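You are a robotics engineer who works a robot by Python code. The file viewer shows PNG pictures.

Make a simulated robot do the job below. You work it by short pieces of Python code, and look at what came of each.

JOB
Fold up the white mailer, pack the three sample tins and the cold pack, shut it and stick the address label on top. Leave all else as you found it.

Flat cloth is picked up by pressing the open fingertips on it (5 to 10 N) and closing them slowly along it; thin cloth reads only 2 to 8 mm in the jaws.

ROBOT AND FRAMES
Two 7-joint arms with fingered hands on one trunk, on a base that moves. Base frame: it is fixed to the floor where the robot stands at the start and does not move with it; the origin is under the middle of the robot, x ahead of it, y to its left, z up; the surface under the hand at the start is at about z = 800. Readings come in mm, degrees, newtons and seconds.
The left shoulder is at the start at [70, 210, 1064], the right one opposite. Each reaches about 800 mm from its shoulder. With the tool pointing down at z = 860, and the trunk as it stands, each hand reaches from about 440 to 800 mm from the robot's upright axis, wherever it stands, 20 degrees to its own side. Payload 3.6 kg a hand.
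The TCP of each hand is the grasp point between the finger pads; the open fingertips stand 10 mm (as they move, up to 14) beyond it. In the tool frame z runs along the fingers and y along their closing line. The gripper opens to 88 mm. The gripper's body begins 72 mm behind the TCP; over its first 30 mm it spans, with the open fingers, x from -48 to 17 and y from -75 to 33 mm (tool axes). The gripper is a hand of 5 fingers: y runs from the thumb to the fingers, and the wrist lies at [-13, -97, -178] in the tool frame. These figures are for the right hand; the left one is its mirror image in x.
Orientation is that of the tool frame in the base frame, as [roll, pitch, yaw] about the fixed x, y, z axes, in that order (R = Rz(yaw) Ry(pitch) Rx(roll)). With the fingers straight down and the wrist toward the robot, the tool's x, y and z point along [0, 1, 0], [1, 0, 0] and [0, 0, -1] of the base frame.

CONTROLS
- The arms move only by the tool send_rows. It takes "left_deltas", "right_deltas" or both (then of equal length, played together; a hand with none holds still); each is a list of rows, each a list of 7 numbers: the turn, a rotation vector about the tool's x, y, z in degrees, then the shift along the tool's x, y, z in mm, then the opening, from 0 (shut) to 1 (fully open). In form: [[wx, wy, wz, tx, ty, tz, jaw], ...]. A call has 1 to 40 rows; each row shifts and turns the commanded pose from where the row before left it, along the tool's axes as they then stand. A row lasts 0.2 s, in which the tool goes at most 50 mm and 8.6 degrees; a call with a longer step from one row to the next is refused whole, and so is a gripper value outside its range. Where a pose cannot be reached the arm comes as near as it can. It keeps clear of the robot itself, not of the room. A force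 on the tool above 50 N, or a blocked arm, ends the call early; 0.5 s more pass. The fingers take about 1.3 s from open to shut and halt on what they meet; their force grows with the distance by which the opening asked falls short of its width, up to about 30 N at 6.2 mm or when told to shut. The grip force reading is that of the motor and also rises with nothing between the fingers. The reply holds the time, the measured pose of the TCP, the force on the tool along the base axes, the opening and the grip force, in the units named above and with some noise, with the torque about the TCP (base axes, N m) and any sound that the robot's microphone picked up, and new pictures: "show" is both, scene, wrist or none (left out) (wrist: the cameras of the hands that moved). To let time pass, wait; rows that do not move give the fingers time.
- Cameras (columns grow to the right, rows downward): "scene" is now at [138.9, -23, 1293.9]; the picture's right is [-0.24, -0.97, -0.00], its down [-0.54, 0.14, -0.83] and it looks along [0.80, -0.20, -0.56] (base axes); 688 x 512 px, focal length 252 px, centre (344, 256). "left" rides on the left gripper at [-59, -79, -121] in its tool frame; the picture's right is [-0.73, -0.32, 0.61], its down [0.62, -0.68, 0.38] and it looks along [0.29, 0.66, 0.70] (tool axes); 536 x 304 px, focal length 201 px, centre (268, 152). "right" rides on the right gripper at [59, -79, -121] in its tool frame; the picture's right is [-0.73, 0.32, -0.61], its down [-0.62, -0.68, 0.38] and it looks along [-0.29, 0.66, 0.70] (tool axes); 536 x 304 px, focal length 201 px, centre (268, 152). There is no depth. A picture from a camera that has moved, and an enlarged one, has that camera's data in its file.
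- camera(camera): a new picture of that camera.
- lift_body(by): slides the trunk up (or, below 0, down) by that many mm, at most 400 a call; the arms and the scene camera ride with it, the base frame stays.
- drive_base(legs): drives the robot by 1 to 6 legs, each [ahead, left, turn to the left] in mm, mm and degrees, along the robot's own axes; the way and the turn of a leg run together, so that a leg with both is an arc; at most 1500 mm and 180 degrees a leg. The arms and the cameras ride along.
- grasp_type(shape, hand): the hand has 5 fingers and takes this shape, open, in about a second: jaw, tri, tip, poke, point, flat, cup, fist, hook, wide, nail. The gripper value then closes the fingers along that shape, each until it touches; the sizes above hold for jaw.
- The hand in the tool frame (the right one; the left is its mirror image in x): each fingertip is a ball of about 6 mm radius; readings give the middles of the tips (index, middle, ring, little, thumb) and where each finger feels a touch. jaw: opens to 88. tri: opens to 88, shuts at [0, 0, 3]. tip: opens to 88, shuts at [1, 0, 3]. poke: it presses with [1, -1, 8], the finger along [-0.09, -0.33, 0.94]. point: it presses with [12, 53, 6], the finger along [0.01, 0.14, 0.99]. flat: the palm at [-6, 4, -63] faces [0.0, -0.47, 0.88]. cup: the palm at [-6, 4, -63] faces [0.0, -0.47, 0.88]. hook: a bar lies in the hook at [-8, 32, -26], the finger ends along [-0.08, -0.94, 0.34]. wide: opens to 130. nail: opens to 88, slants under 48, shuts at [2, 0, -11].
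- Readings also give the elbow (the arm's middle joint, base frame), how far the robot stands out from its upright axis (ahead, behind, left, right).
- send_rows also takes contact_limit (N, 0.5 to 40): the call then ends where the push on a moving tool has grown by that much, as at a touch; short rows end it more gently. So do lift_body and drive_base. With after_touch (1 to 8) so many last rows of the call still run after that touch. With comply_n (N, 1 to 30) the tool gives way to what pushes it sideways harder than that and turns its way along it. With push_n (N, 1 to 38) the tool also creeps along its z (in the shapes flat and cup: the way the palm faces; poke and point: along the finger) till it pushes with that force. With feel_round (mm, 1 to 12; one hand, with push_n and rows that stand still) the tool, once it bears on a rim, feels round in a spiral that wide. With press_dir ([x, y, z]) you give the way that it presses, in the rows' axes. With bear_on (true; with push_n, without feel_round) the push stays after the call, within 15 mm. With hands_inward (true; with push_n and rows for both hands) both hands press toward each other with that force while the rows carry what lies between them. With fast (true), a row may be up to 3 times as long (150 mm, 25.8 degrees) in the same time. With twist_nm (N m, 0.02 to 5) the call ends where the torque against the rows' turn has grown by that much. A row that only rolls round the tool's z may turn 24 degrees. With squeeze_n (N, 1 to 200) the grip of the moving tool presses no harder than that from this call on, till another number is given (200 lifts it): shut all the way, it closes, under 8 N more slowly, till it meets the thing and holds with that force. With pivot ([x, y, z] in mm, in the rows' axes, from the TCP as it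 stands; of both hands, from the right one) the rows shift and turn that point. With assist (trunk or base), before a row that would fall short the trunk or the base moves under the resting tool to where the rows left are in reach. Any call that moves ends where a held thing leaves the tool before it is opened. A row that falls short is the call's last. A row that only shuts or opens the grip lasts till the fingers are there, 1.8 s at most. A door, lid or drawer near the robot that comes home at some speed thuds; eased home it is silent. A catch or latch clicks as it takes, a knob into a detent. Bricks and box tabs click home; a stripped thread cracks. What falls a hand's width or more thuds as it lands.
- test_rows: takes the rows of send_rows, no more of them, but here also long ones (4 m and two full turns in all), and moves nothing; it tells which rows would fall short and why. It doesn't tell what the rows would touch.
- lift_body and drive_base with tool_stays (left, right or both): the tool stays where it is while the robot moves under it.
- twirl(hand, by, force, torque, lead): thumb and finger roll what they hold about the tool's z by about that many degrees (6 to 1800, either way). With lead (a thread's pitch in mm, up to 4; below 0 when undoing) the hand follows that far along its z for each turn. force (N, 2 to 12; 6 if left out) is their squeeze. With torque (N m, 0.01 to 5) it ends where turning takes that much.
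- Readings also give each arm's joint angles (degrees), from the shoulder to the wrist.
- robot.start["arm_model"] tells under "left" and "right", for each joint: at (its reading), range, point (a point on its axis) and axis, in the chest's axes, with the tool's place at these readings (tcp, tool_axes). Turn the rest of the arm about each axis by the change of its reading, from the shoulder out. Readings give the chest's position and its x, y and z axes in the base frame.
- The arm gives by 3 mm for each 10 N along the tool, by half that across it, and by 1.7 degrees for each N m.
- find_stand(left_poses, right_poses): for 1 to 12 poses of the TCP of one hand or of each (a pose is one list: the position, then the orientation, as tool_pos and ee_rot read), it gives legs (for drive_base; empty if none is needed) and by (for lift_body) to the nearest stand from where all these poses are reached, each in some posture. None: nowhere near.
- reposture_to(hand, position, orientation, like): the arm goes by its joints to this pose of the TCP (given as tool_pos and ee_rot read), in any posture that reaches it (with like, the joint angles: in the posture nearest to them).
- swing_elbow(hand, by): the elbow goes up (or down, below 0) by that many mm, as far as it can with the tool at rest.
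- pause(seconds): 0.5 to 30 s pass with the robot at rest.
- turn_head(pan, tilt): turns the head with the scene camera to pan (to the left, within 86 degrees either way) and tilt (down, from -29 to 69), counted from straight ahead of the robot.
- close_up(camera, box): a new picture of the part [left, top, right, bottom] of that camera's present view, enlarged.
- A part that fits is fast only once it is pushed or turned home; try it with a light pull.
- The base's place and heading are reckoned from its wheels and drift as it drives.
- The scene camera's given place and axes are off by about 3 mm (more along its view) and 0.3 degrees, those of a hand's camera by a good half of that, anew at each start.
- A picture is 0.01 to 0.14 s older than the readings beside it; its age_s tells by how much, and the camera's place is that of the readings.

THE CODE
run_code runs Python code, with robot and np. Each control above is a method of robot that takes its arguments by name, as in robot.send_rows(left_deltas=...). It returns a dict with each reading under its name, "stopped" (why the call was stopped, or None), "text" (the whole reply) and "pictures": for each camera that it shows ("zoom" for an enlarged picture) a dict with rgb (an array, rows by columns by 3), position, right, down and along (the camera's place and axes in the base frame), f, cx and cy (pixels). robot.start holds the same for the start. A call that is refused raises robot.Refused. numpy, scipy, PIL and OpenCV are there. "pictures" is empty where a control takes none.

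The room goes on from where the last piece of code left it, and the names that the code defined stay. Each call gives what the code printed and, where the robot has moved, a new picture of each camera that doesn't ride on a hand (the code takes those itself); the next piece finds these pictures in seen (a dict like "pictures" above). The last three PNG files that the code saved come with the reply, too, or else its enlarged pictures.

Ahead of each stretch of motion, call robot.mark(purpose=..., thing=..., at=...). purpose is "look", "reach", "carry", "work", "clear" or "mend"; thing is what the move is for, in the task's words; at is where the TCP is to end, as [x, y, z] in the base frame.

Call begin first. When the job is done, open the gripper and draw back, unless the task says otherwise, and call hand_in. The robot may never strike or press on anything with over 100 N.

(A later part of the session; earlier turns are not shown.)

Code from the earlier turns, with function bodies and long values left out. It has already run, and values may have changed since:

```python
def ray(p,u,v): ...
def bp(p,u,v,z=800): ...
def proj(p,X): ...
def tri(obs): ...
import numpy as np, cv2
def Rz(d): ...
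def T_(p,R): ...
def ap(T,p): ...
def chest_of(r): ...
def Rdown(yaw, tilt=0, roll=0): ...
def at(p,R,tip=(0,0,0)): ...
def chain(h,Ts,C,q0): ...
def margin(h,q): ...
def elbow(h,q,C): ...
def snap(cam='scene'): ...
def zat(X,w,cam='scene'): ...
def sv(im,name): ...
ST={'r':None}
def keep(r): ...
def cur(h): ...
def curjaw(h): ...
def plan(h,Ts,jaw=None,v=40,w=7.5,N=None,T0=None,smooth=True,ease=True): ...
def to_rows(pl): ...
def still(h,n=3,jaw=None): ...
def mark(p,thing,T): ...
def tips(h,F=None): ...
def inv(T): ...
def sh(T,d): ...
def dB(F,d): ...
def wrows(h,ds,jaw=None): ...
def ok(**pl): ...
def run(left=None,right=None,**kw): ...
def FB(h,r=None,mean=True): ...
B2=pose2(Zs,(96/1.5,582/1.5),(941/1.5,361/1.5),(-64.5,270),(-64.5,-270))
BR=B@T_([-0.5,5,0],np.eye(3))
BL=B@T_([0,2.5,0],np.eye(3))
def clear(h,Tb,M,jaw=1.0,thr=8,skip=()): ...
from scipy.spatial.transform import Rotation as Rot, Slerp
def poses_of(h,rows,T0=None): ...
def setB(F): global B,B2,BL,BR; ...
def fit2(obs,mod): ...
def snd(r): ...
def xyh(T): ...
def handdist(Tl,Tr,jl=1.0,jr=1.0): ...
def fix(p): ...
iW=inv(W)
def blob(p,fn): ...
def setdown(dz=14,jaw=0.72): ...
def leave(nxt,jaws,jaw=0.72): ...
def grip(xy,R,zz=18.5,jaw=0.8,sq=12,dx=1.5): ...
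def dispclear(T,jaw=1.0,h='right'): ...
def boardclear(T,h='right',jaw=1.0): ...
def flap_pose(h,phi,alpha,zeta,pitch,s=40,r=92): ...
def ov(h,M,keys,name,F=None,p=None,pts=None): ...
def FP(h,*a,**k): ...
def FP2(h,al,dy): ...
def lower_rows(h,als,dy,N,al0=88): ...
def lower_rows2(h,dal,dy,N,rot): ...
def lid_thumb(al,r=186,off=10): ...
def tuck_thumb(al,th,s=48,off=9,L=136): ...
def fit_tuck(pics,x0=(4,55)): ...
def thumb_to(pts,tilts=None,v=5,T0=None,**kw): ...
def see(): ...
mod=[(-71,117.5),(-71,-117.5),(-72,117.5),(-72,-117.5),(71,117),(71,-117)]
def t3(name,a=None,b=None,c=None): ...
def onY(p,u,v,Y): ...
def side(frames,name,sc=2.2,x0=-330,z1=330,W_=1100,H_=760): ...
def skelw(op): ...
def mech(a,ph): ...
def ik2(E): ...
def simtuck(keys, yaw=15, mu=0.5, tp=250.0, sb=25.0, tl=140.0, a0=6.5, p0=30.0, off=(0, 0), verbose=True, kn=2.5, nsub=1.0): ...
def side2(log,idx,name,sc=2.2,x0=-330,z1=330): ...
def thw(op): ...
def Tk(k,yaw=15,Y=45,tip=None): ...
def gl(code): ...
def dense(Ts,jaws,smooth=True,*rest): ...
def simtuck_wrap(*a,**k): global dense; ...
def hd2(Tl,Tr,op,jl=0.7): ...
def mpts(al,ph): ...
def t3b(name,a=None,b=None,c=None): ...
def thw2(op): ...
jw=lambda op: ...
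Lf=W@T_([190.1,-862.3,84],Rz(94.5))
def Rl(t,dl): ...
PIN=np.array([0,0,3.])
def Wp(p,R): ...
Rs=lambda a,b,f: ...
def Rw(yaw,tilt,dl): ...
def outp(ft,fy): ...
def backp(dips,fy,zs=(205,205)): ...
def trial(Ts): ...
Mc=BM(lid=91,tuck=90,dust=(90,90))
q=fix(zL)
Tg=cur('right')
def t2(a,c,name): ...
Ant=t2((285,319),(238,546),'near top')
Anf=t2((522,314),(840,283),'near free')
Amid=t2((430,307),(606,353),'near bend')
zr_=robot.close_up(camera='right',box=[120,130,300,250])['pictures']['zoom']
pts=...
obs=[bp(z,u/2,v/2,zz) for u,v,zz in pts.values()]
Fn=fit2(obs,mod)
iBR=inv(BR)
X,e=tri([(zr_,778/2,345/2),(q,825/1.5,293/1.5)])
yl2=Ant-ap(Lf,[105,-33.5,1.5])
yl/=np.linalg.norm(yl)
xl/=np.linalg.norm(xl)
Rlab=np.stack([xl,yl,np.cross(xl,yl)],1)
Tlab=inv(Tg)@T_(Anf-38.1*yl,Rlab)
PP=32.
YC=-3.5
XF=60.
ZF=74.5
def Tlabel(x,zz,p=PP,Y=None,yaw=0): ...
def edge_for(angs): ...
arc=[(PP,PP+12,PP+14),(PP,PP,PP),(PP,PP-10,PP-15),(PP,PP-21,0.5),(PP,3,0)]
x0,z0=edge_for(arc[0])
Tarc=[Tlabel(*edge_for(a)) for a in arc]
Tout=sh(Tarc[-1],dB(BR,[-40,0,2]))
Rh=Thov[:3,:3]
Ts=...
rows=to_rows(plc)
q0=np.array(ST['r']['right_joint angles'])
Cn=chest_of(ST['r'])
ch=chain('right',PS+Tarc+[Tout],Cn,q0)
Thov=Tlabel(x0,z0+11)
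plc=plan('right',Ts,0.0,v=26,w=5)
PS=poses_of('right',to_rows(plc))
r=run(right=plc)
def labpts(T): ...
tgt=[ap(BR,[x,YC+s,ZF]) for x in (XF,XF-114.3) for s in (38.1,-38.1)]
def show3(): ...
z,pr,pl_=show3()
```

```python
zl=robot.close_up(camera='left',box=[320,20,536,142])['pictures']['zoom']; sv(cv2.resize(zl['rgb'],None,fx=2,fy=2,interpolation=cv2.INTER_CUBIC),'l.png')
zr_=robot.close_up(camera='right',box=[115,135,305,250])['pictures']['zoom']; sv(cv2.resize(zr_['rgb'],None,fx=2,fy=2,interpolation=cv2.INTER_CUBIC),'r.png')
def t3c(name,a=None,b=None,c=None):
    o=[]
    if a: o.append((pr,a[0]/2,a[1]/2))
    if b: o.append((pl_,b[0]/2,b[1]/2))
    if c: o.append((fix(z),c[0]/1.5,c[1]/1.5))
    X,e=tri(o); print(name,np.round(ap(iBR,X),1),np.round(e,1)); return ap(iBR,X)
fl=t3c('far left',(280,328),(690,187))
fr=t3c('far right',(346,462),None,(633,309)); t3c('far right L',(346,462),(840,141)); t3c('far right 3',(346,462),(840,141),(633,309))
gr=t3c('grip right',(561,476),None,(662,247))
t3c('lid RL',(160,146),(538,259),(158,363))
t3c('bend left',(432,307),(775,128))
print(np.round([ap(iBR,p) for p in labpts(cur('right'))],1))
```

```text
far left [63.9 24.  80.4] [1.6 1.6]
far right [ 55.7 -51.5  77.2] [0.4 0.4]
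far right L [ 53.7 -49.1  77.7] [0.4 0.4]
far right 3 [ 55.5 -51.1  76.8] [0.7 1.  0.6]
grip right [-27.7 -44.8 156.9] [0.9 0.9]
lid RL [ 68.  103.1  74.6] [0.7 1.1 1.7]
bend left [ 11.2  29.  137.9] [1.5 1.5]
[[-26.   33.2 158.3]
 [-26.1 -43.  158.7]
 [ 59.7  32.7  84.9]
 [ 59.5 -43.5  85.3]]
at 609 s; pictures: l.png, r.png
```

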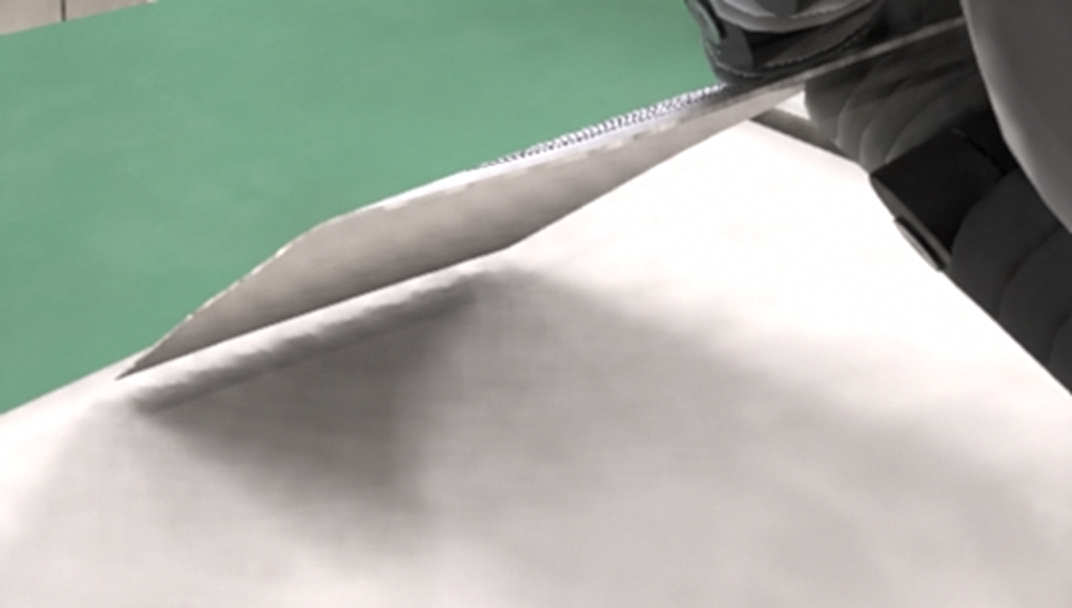

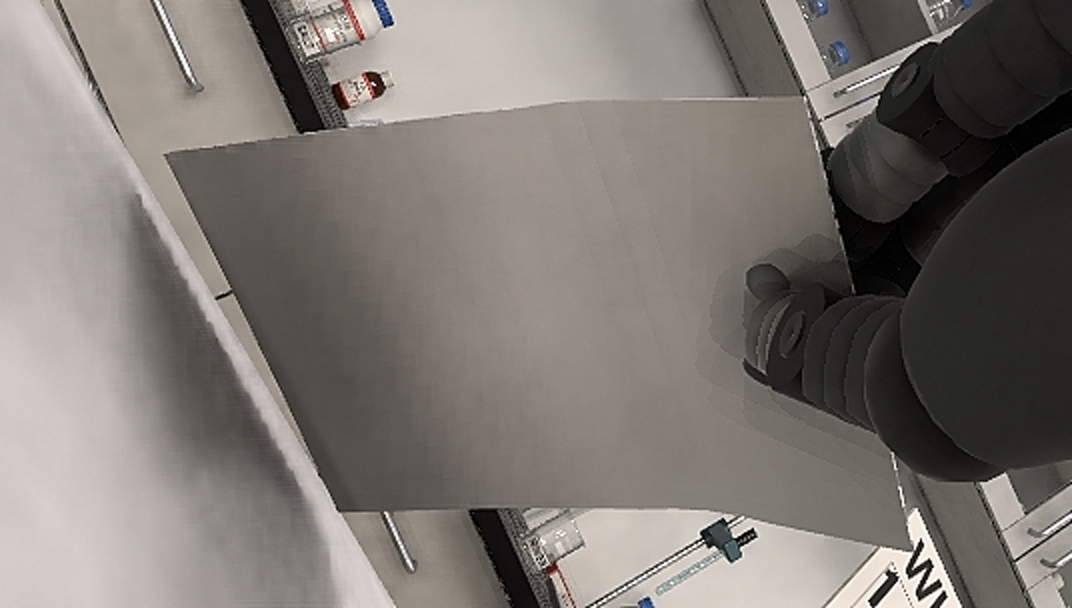

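```python
from scipy.optimize import least_squares
def labm(x):
    T=T_(x[:3],Rot.from_euler('xyz',x[3:6],degrees=True).as_matrix()); a=np.radians([0,x[6],x[6]+x[7]])
    e=np.array([38.1*np.cos(a).sum(),0,-38.1*np.sin(a).sum()]); b=np.array([38.1,0,0]); w=np.array([0,38.1,0])
    return T,{k:ap(BR@T,v) for k,v in dict(gl=w,gr=-w,fl=e+w,fr=e-w,bl=b+w,br=b-w).items()}
OB=[('fl',zr_,165/2,154/2,1),('fr',zr_,339/2,512/2,1),('gl',zr_,803/2,96/2,1),('gr',zr_,912/2,552/2,1),('bl',zr_,580/2,100/2,.3),('br',zr_,720/2,510/2,.3),('fl',zl,116/2,380/2,.8),('fr',zl,508/2,249/2,.6),('fr',fix(z),633/1.5,309/1.5,.6),('gr',fix(z),662/1.5,247/1.5,.6)]
def res(x):
    T,P_=labm(x); o=[]
    for k,p_,u,v,w_ in OB:
        oo,d=ray(p_,u,v); d=d/np.linalg.norm(d); o+=list(w_*np.cross(P_[k]-oo,d))
    return o+[(x[7]-3)*0.3]
s=least_squares(res,[-25,-6,158,0,32,-5,13,3]); print(np.round(s.x,1),np.round(np.linalg.norm(np.reshape(s.fun[:-1],(-1,3)),axis=1),1))
Tl_,P_=labm(s.x); print({k:np.round(ap(iBR,v),1).tolist() for k,v in P_.items()})
# lid rear edge in the right camera, for the target
for u,v in ((20,0),(150,215),(320,480),(395,605)): print('rear edge',np.round(ap(iBR,bp(zr_,u/2,v/2,874.5)),1))
for u,v in ((0,412),(135,352),(735,110)): print('rear edge L',np.round(ap(iBR,bp(zl,u/2,v/2,874.5)),1))
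```

```text
[-24.3  -6.3 158.7   2.8  35.3  -4.6  12.    2.9] [0.8 0.4 0.7 0.3 0.2 0.6 0.1 0.3 1.1 0.7]
{'gl': [-20.2, 31.6, 160.2], 'gr': [-28.4, -44.1, 157.2], 'fl': [60.9, 25.9, 80.8], 'fr': [52.6, -49.8, 77.8], 'bl': [10.8, 29.1, 138.1], 'br': [2.5, -46.6, 135.1]}
rear edge [57.3 57.7 74.5]
rear edge [58.4 18.4 74.5]
rear edge [ 67.5 -51.7  74.5]
rear edge [ 68.9 -92.   74.5]
rear edge L [72.8 44.8 74.5]
rear edge L [72.7 14.5 74.5]
rear edge L [  66.  -111.1   74.5]
at 609 s; pictures: none, as the robot has not moved
```

```python
Tlab=inv(cur('right'))@BR@Tl_; PP=33.
arc=[(PP,PP+12,PP+15),(PP,PP,PP),(PP,PP-10,PP-15),(PP,PP-21,1),(PP,3,0)]
E_=[edge_for(a) for a in arc]; print(np.round(E_,1).tolist())
Tarc=[Tlabel(E_[0][0],E_[0][1]+5)]+[Tlabel(x+0.3,zz) for x,zz in E_]
Tf=iBR@Tarc[-1]
print('thumb tip',np.round(ap(Tf,[-0.6,-5.3,1.6]),1),'IP',np.round(ap(Tf,[0,-15,-15]),1),'MCP',np.round(ap(Tf,[0,-25,-45]),1),clear('right',Tf,Mc,0.0,10),[hd2(cur('left'),T,10) for T in Tarc])
mark('carry','address label',Tarc[-1])
pl=plan('right',Tarc,0.0,v=5,w=2); print(len(to_rows(pl)))
r=run(right=pl,contact_limit=5); snd(r); print(FB('right'),r.get('right_touch'))
z,pr,pl_=show3()
```

```text
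[[-24.4, 150.5], [-35.9, 136.8], [-43.3, 121.9], [-47.3, 103.8], [-48.1, 97.2]]
thumb tip [-41.7  -0.4  90.8] IP [-60.1   4.7  88.4] MCP [-89.8  15.3  90.5] ['front/th:7', 'lid/th:6', 'tuck/th:6'] [(32, 'cam', 'palm'), (34, 'cam', 'palm'), (40, 'cam', 'palm'), (50, 'cam', 'palm'), (64, 'cam', 'palm'), (70, 'cam', 'palm')]
18
t 612.9 stopped: None
 right pos [886.1, -421.3, 894.0] rot [113.1, 30.4, -88.2] F [-0.7, -0.6, 0.0] M [-0.03, 0.03, 0.0] open 0.0 grip 5.7 q [37.4, 4.9, -67.8, 98.9, -58.5, -68.1, 45.5]
   left_still pressing with: 26
   left_touch: [[-5.7, 41.1, 9.1], -, -, -, [-3.4, -40.7, 9.4]]
   right_touch: [[5.4, 0.2, 1.7], [-8.6, -3.7, 2.1], -, -, [-1.0, -1.3, 1.5]]
   right joints allow a turn about the tool's z of: [40.0, -150.0]
[0.9 0.3 0. ] [[5.4, 0.2, 1.7], [-8.6, -3.7, 2.1], None, None, [-1.0, -1.3, 1.5]]
at 613 s; pictures: scene, z.png, r.png, l.png
```

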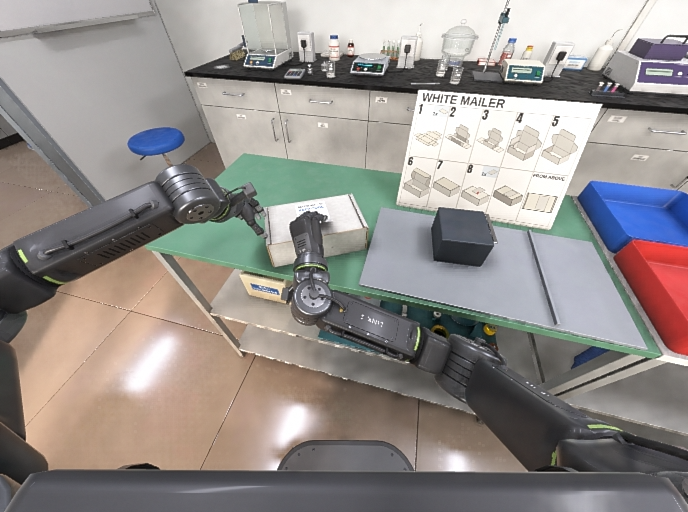

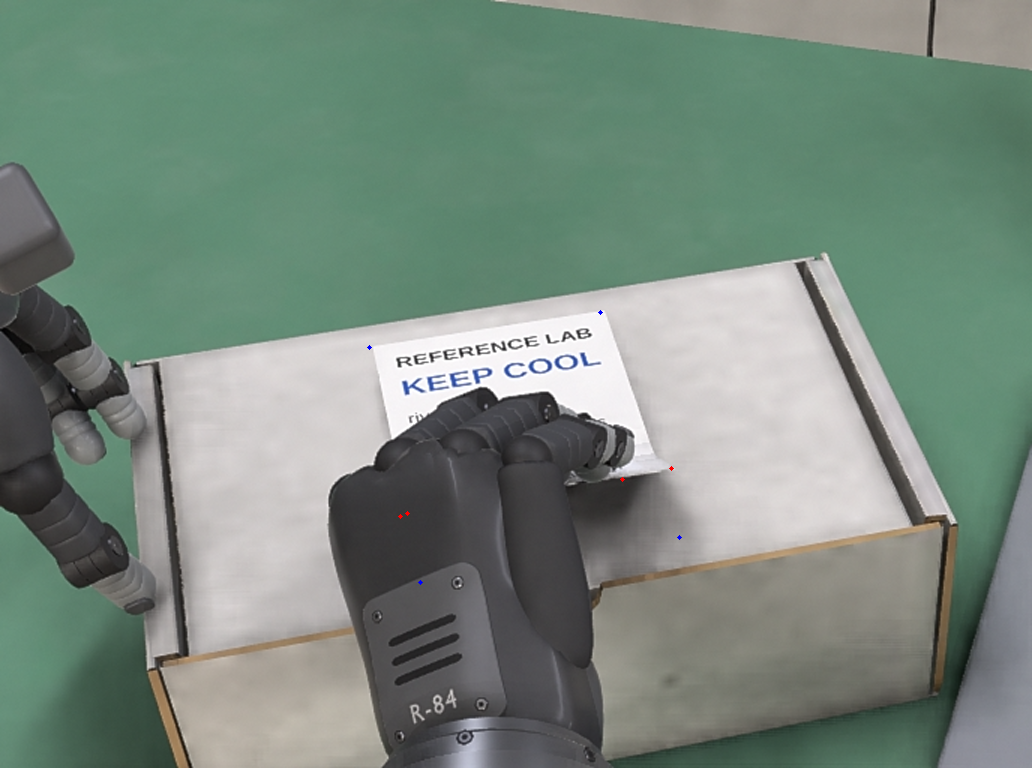

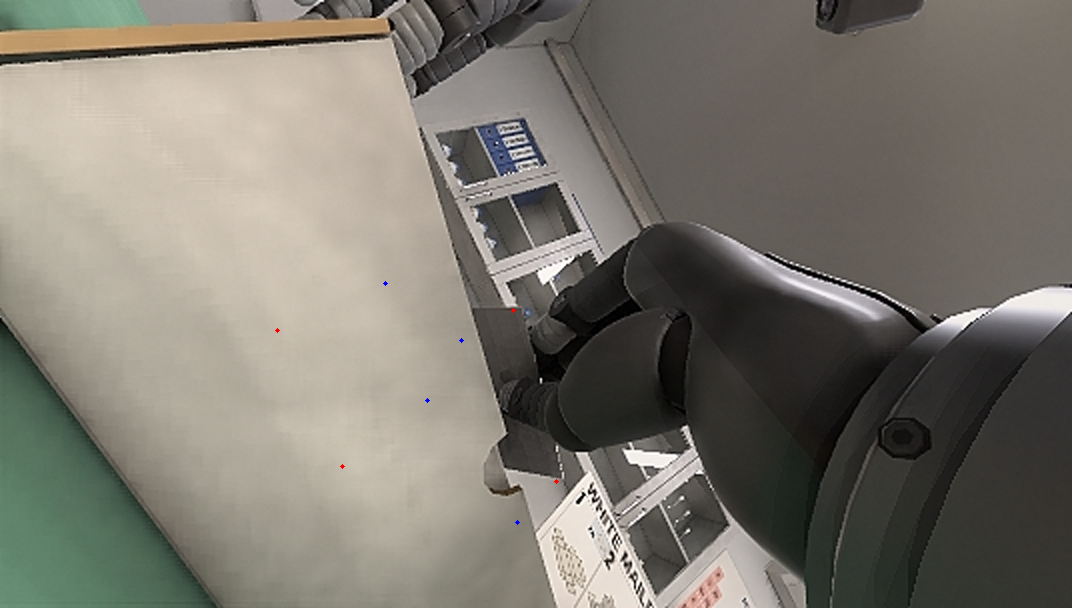

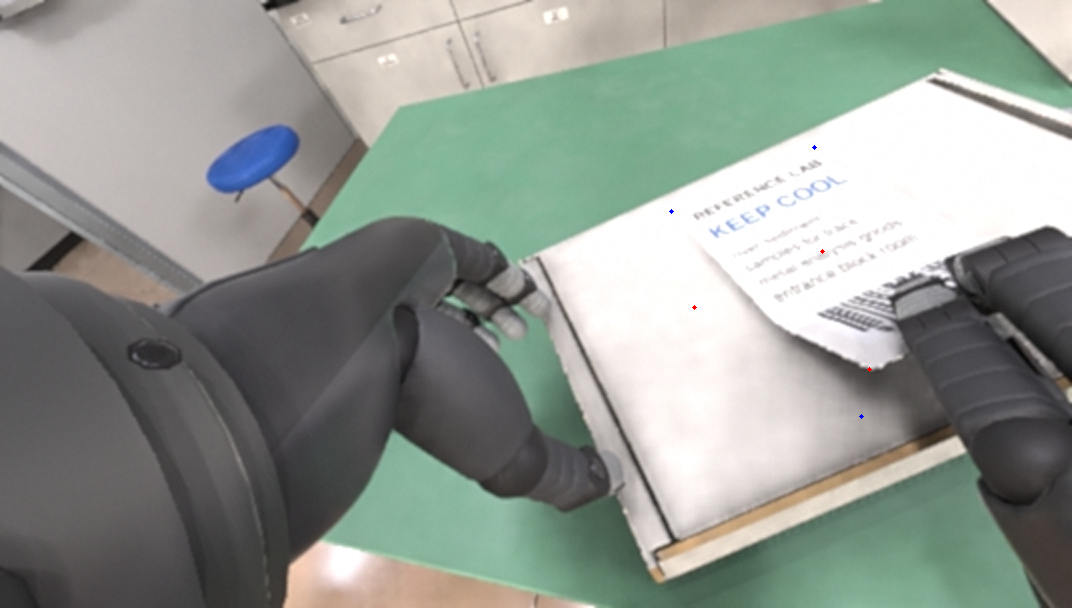

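```python
Tc=cur('right'); yv=Tc[:3,1]
Ts=[sh(Tc,3.5*yv),sh(Tc,7*yv),sh(Tc,7*yv+dB(BR,[-8,0,0]))]
mark('clear','address label',sh(Tc,7*yv+dB(BR,[-35,0,0])))
rows=to_rows(plan('right',Ts,[0.055,0.11,0.11],v=3.5,smooth=False,ease=False)); print(np.round(rows,2).tolist())
r=run(right=rows); snd(r); print(FB('right'),r.get('right_touch'),tips('right',BR))
z,pr,pl_=show3()
```

```text
[[0.0, -0.0, -0.0, 0.0, 3.0, 0.0, 0.05], [0.0, -0.0, -0.0, 0.0, 3.0, 0.0, 0.09], [0.0, -0.0, -0.0, -0.52, -0.03, -1.64, 0.11], [0.0, -0.0, -0.0, -0.77, -1.54, -2.46, 0.11], [0.0, -0.0, -0.0, -0.77, -1.54, -2.46, 0.11]]
t 614.4 stopped: None
 right pos [888.0, -422.6, 900.1] rot [113.1, 30.4, -88.2] F [-3.1, -2.3, -0.3] M [-0.02, 0.05, 0.0] open 19.7 grip 0.1 q [37.3, 4.6, -67.6, 99.9, -58.3, -68.5, 44.3]
   left_still pressing with: 26
   left_touch: [[-5.4, 40.7, 9.3], -, -, -, [-3.0, -42.7, 9.1]]
   right_touch: [-, -, -, -, [-0.6, -13.6, 0.8]]
   right joints allow a turn about the tool's z of: [40.0, -150.0]
[ 3.7  1.2 -0.3] [None, None, None, None, [-0.6, -13.6, 0.8]] [[-32.1  11.2 107.8]
 [-35.4   0.1 113.9]
 [-41.3  -9.3 122. ]
 [-51.4 -15.  134.4]
 [-49.2  -0.9  84.3]]
at 614 s; pictures: scene, z.png, r.png, l.png
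```

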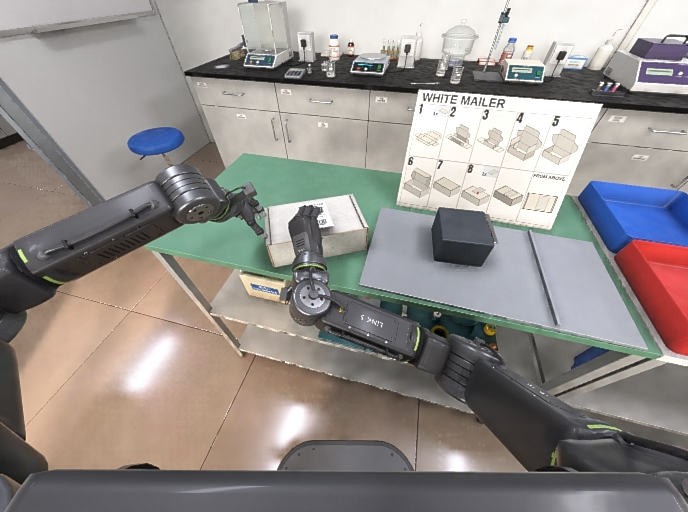

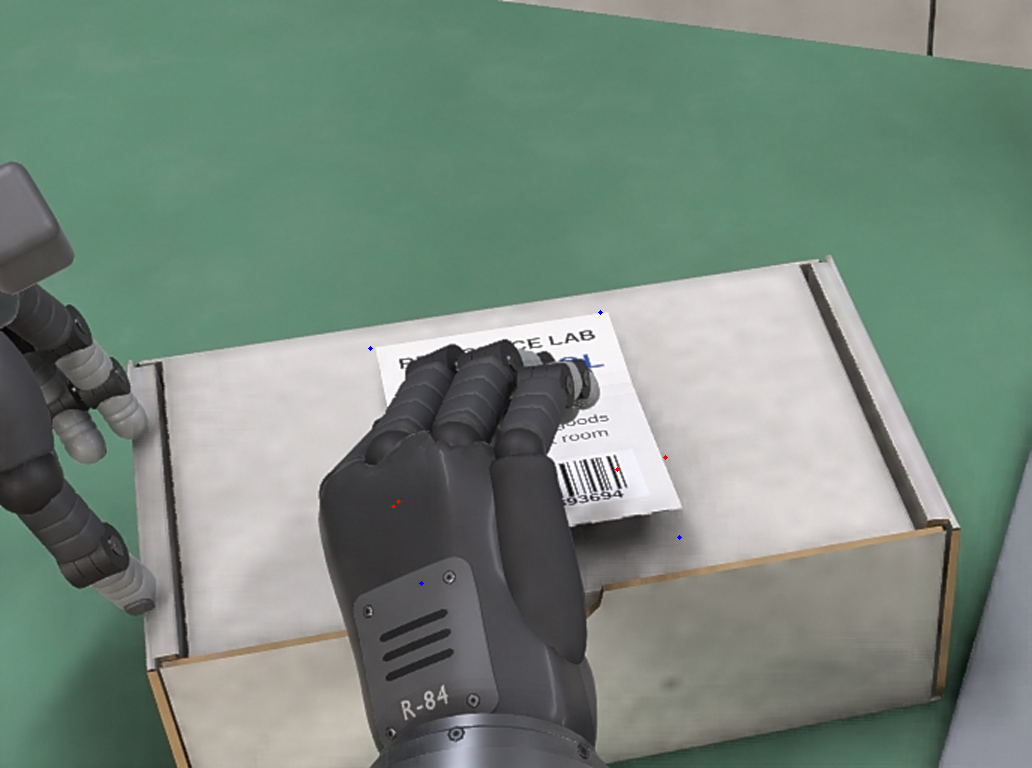

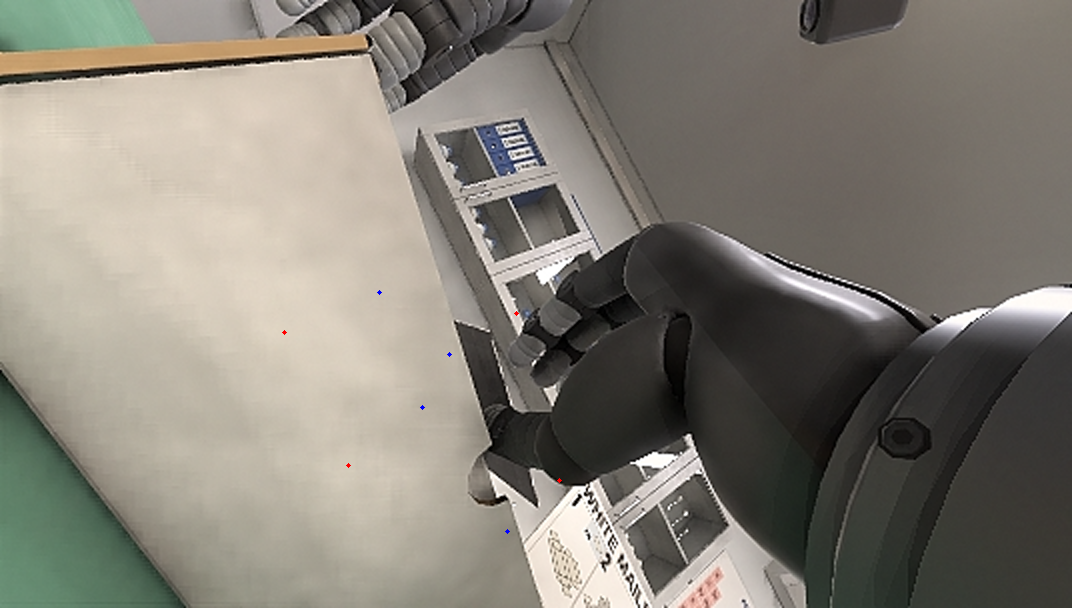

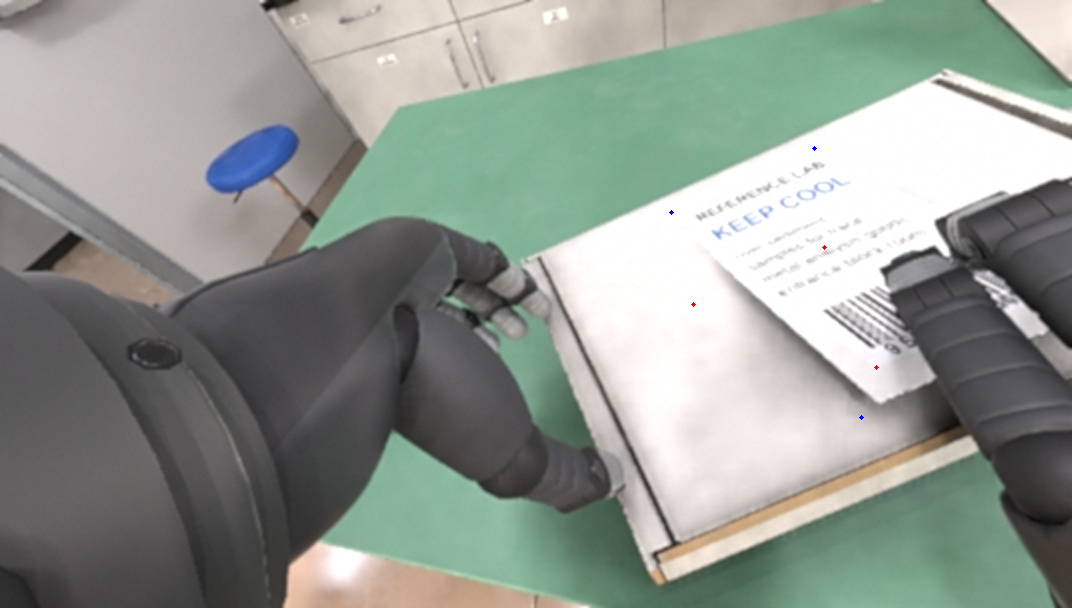

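```python
Tr=sh(cur('right'),dB(BR,[0,0,0])); Tl0=cur('left'); ql=np.array(ST['r']['left_joint angles']); Cn=chest_of(ST['r']); print(ql,ST['r']['left_fingertips'],ST['r']['left_shape'])
def Lpress(yaw,tilt,lean,jaw,c=(22,-3.5)):
    R_=Rdown(yaw,tilt)@Rot.from_euler('y',lean,degrees=True).as_matrix()
    return BR@at([c[0],c[1],74+7.5],R_,[0,0,3])
for yaw in (0,-25,-45,-65,-90):
    for lean in (0,-8,8):
        T=Lpress(yaw,0,lean,0.4); Tu=sh(T,[0,0,22]); Tm=T_((Tl0[:3,3]+Tu[:3,3])/2+[0,0,15],Rs(Tl0[:3,:3],T[:3,:3],0.55))
        ch=chain('left',[sh(Tl0,[0,0,20]),Tm,Tu,T],Cn,ql)
        print(yaw,lean,[hd2(x,Tr,17,0.4) for x in (Tm,Tu,T)],np.round(ch[-1][0]).astype(int),round(min(margin('left',c[0]) for c in ch)),round(max(c[1] for c in ch),1))
print(np.round((iBR@Tl0)[:3,:3],2), np.round(Rdown(0,0)@Rot.from_euler('y',22,degrees=True).as_matrix(),2))
```

```text
[ 71.7  57.4 -70.5 111.7  53.3 -66.3  81. ] [[-6.0, 37.4, 3.6], [9.5, 36.2, 3.6], [23.1, 37.5, 0.7], [36.1, 37.3, -10.7], [-2.3, -37.9, 2.5]] jaw
0 0 [(26, 'th', 'ix'), (15, 'th', 'md'), (9, 'th', 'md')] [ 107   20 -116   85   70  -66   87] 13 0.0
0 -8 [(28, 'th', 'ix'), (15, 'th', 'md'), (8, 'th', 'md')] [ 103   26 -110   89   65  -64   90] 15 0.0
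0 8 [(25, 'th', 'ix'), (16, 'th', 'md'), (11, 'th', 'md')] [ 110   14 -121   81   75  -69   84] 11 0.0
-25 0 [(32, 'th', 'ix'), (17, 'th', 'ix'), (11, 'th', 'ix')] [  98   29 -101   87   67  -60   57] 17 0.0
-25 -8 [(34, 'th', 'ix'), (17, 'th', 'ix'), (12, 'th', 'ix')] [ 93  33 -95  87  69 -57  54] 17 0.0
-25 8 [(29, 'th', 'ix'), (16, 'th', 'md'), (9, 'th', 'md')] [ 102   25 -107   87   66  -62   58] 17 0.0
-45 0 [(37, 'th', 'ix'), (21, 'th', 'ix'), (17, 'th', 'ix')] [ 91  32 -92  84  75 -55  26] 17 0.0
-45 -8 [(39, 'th', 'ix'), (23, 'th', 'ix'), (20, 'th', 'ix')] [ 88  34 -87  81  83 -54  21] 17 0.0
-45 8 [(34, 'th', 'ix'), (20, 'th', 'ix'), (9, 'cam', 'lt')] [ 94  31 -96  87  68 -57  31] 17 0.0
-65 0 [(43, 'th', 'ix'), (29, 'th', 'ix'), (26, 'th', 'ix')] [ 88  32 -86  77  91 -55  -7] 17 0.0
-65 -8 [(44, 'th', 'ix'), (30, 'th', 'ix'), (30, 'th', 'ix')] [ 86  30 -84  70 101 -58 -12] 17 0.0
-65 8 [(40, 'th', 'ix'), (27, 'th', 'ix'), (16, 'cam', 'lt')] [ 89  33 -88  83  81 -54  -1] 17 0.0
-90 0 [(44, 'ix', 'ix'), (40, 'th', 'ix'), (39, 'th', 'ix')] [ 88  26 -86  62 113 -64 -46] 15 0.0
-90 -8 [(44, 'ix', 'ix'), (41, 'th', 'ix'), (43, 'th', 'ix')] [ 89  21 -89  49 122 -71 -50] 8 0.0
-90 8 [(44, 'ix', 'ix'), (38, 'th', 'ix'), (34, 'th', 'ix')] [ 87  30 -85  71 103 -59 -41] 17 0.0
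[[-0.   1.   0. ]
 [ 0.9  0.  -0.4]
 [-0.4 -0.  -0.9]] [[-0.   1.   0. ]
 [ 0.9  0.   0.4]
 [ 0.4  0.  -0.9]]
at 614 s; pictures: none, as the robot has not moved
```

```python
T=Lpress(-70,0,-3,0.4,(24,-3.5)); Tu=sh(T,[0,0,13])
Tcmd=sh(Tl0,dB(BL,[0,-3.5,-14.5]))
Ts=[sh(Tl0,dB(BL,[0,0,0])),sh(Tl0,[0,0,16]),T_(Tl0[:3,3]*0.55+T[:3,3]*0.45+[0,0,32]+dB(BL,[10,0,0]),Rs(Tl0[:3,:3],T[:3,:3],0.5)),T_(sh(T,dB(BL,[1,12,24]))[:3,3],Rs(Tl0[:3,:3],T[:3,:3],0.92)),Tu]
pL=plan('left',Ts,[0.7,0.7,0.55,0.42,0.4],v=14,w=7,T0=Tcmd); rowsL=to_rows(pL); PS=poses_of('left',rowsL,Tcmd)
print(len(rowsL),[hd2(x,Tr,17,j[6])[0] for x,j in zip(PS,rowsL)],[clear('left',inv(BL)@x,Mc,j[6],6) for x,j in zip(PS[3:],rowsL[3:])])
jr=curjaw('right'); rowsR=wrows('right',[dB(BR,[2.5,0,0])])+[[0]*6+[jr]]*(len(rowsL)-1)
mark('reach','address label',T)
r=run(left=rowsL,right=rowsR); snd(r)
print(tips('left',BR),FB('left'),FB('right'),r.get('right_touch'))
z,pr,pl_=show3()
```

```text
15 [59, 70, 72, 71, 68, 63, 58, 55, 52, 48, 44, 39, 36, 34, 33] [[], [], [], [], [], [], [], [], [], [], [], []]
t 618.7 stopped: None
 left pos [824.1, -436.9, 898.0] rot [-179.4, 3.4, -140.9] F [-0.3, -0.4, 0.6] M [0.01, -0.02, 0.0] open 35.4 grip 0.1 q [80.4, 29.4, -69.6, 72.5, 89.5, -67.7, -15.3]
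 right pos [889.3, -422.5, 899.9] rot [113.2, 30.4, -88.2] F [0.3, 0.3, -0.5] M [0.02, -0.04, 0.01] open 15.1 grip 0.0 q [37.3, 4.4, -67.6, 100.6, -58.1, -68.9, 43.4]
   left joints allow a turn about the tool's z of: [30.0, -120.0]
   right joints allow a turn about the tool's z of: [40.0, -170.0]
[[ 25.6 -27.1  94.9]
 [ 38.9 -21.8  94.1]
 [ 51.8 -17.6  96.4]
 [ 66.  -14.1 105.7]
 [ 13.7  20.1  94.8]] [0.4 0.3 0.6] [-0.4 -0.2 -0.5] None
at 619 s; pictures: scene, z.png, r.png, l.png
```

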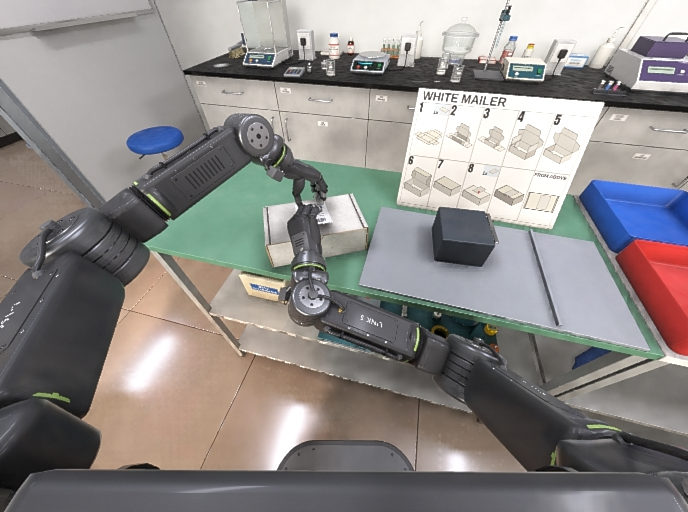

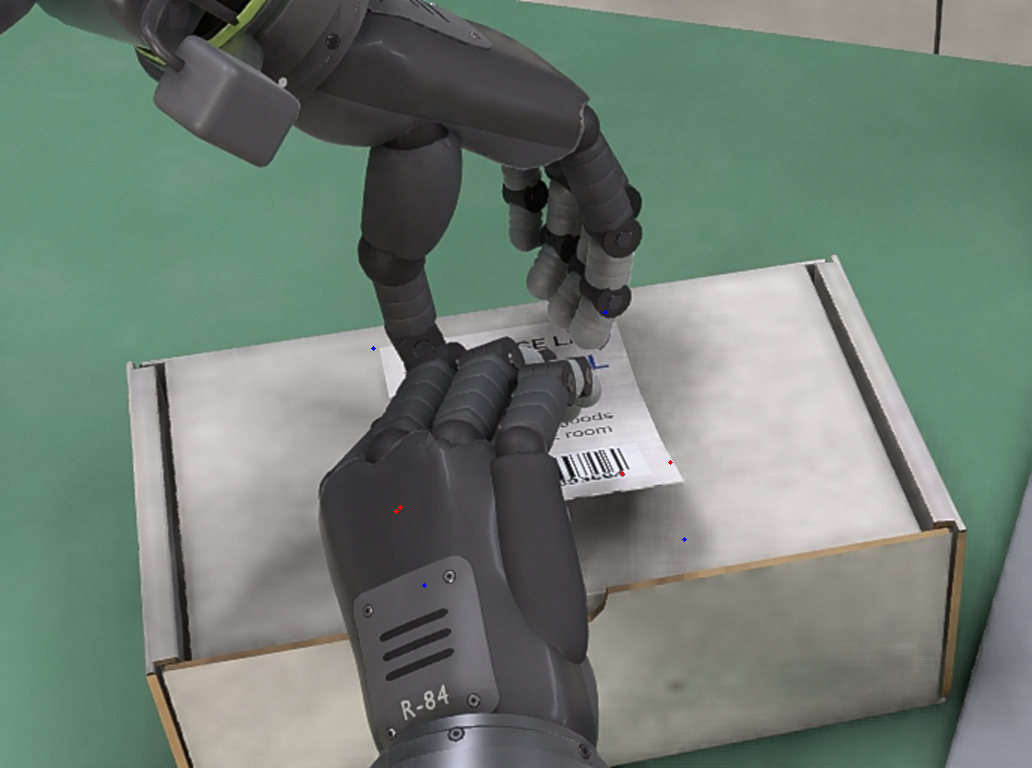

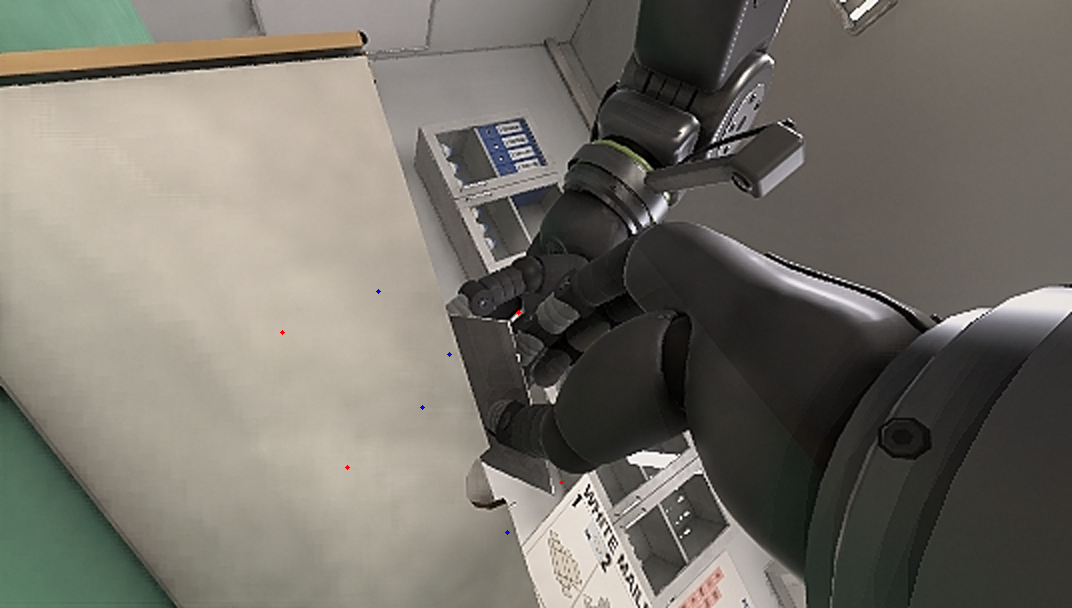

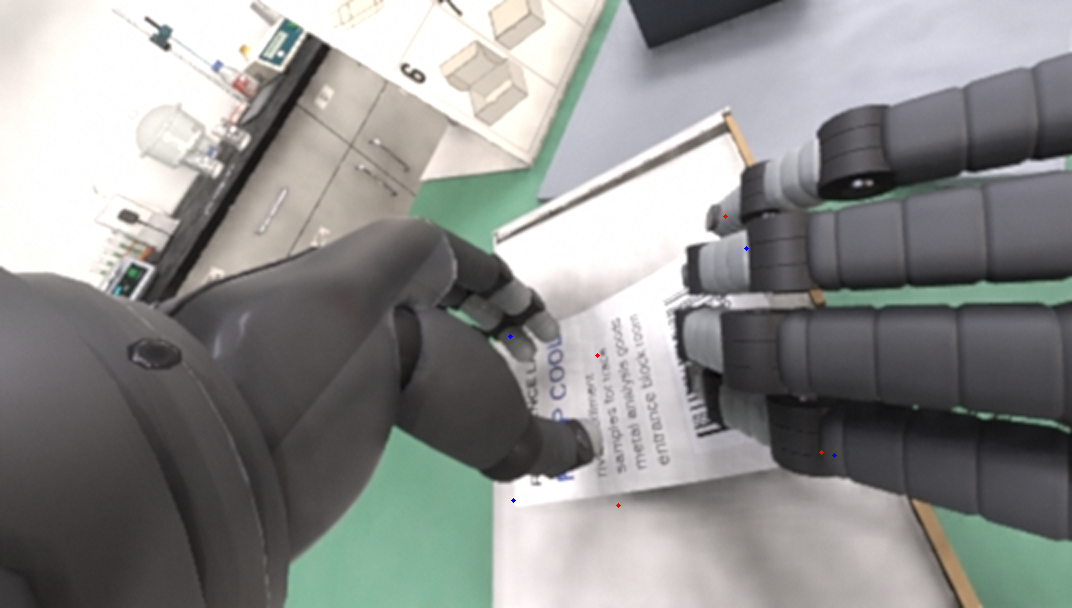

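```python
mark('work','press the address label on the lid',T)
pd=[float(x) for x in cur('left')[:3,:3].T@np.array([0,0,-1.])]
rows=wrows('left',[[0,0,-6],[0,0,-5]])+still('left',5)
r=robot.send_rows(left_deltas=rows,push_n=10,press_dir=pd,bear_on=True); keep(r); snd(r)
print(r['stopped'],tips('left',BR),FB('left'),r.get('left_touch'),FB('right'),r.get('right_touch'))
z,pr,pl_=show3()
```

```text
None [[ 26.6 -29.9  83.8]
 [ 40.2 -24.2  83.9]
 [ 52.8 -20.5  85.5]
 [ 66.9 -17.   94.8]
 [ 15.7  18.   83.6]] [ 0.9 -0.9 12.4] [None, [13.3, 21.5, 8.8], None, None, None] [-0.1 -0.  -0.2] None
at 621 s; pictures: scene, z.png, r.png, l.png
```

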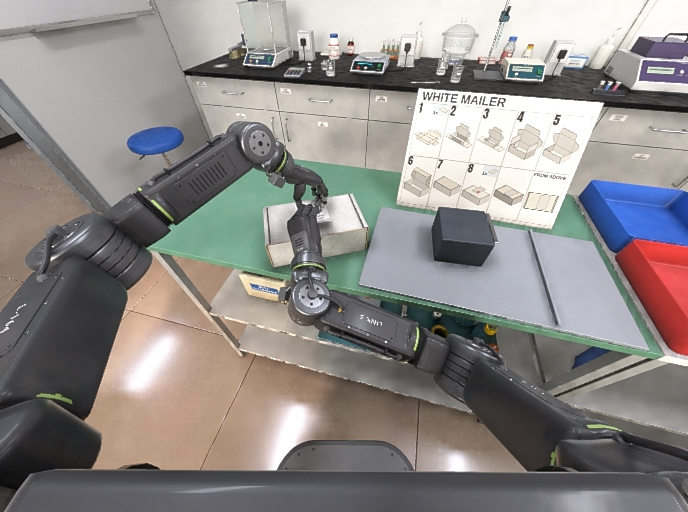

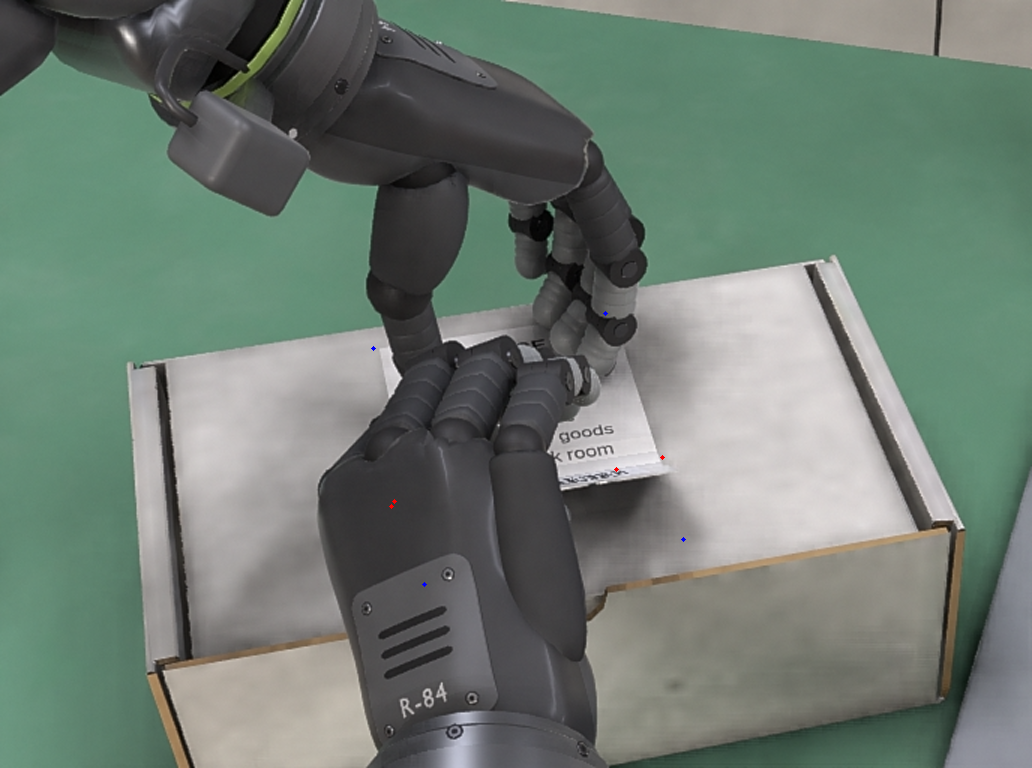

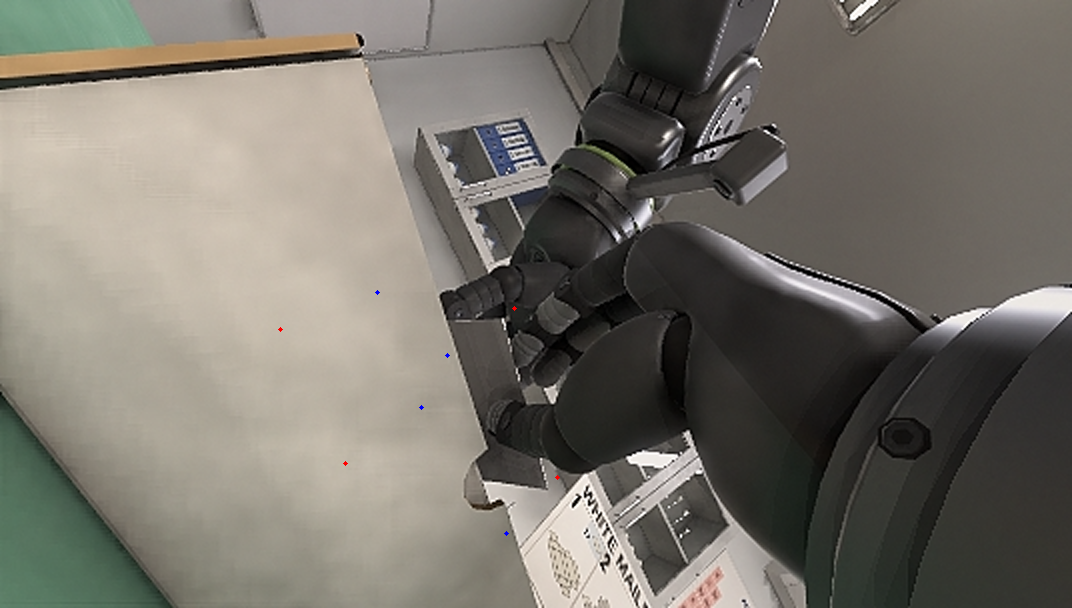

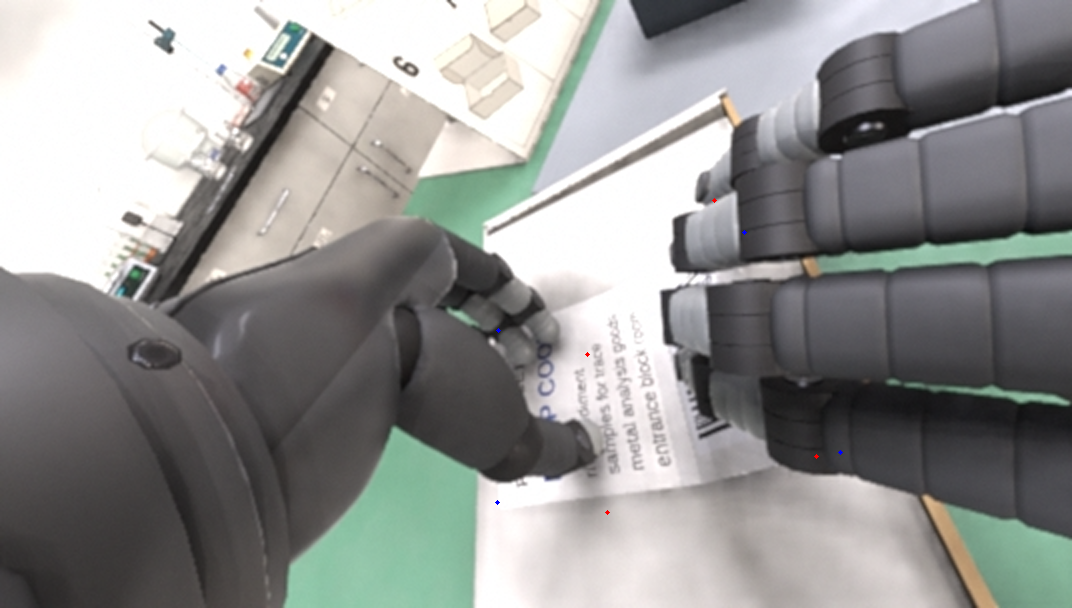

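```python
Tc=cur('right')
Ts=[sh(Tc,dB(BR,[-8,0,2.5])),sh(Tc,dB(BR,[-30,0,4]))]
mark('clear','address label',Ts[-1])
r=run(right=plan('right',Ts,curjaw('right'),v=5),contact_limit=7); snd(r)
print(FB('right'),r.get('right_touch'),tips('right',BR)[[0,4]],FB('left'))
z,pr,pl_=show3()
```

```text
t 623.6 stopped: None
 right pos [915.9, -413.7, 902.9] rot [113.1, 30.4, -88.3] F [-0.4, 0.2, -0.3] M [0.01, 0.02, 0.0] open 15.1 grip 0.0 q [33.0, 5.4, -67.0, 106.6, -60.2, -69.8, 39.6]
   left_still pressing with: 10
   left_touch: [-, [13.1, 21.6, 10.2], -, -, -]
   right joints allow a turn about the tool's z of: [30.0, -170.0]
[ 0.3 -0.3 -0.3] None [[-61.1  12.3 109.5]
 [-77.3   0.5  91.1]] [-1.2  1.2 10.1]
at 624 s; pictures: scene, z.png, r.png, l.png
```

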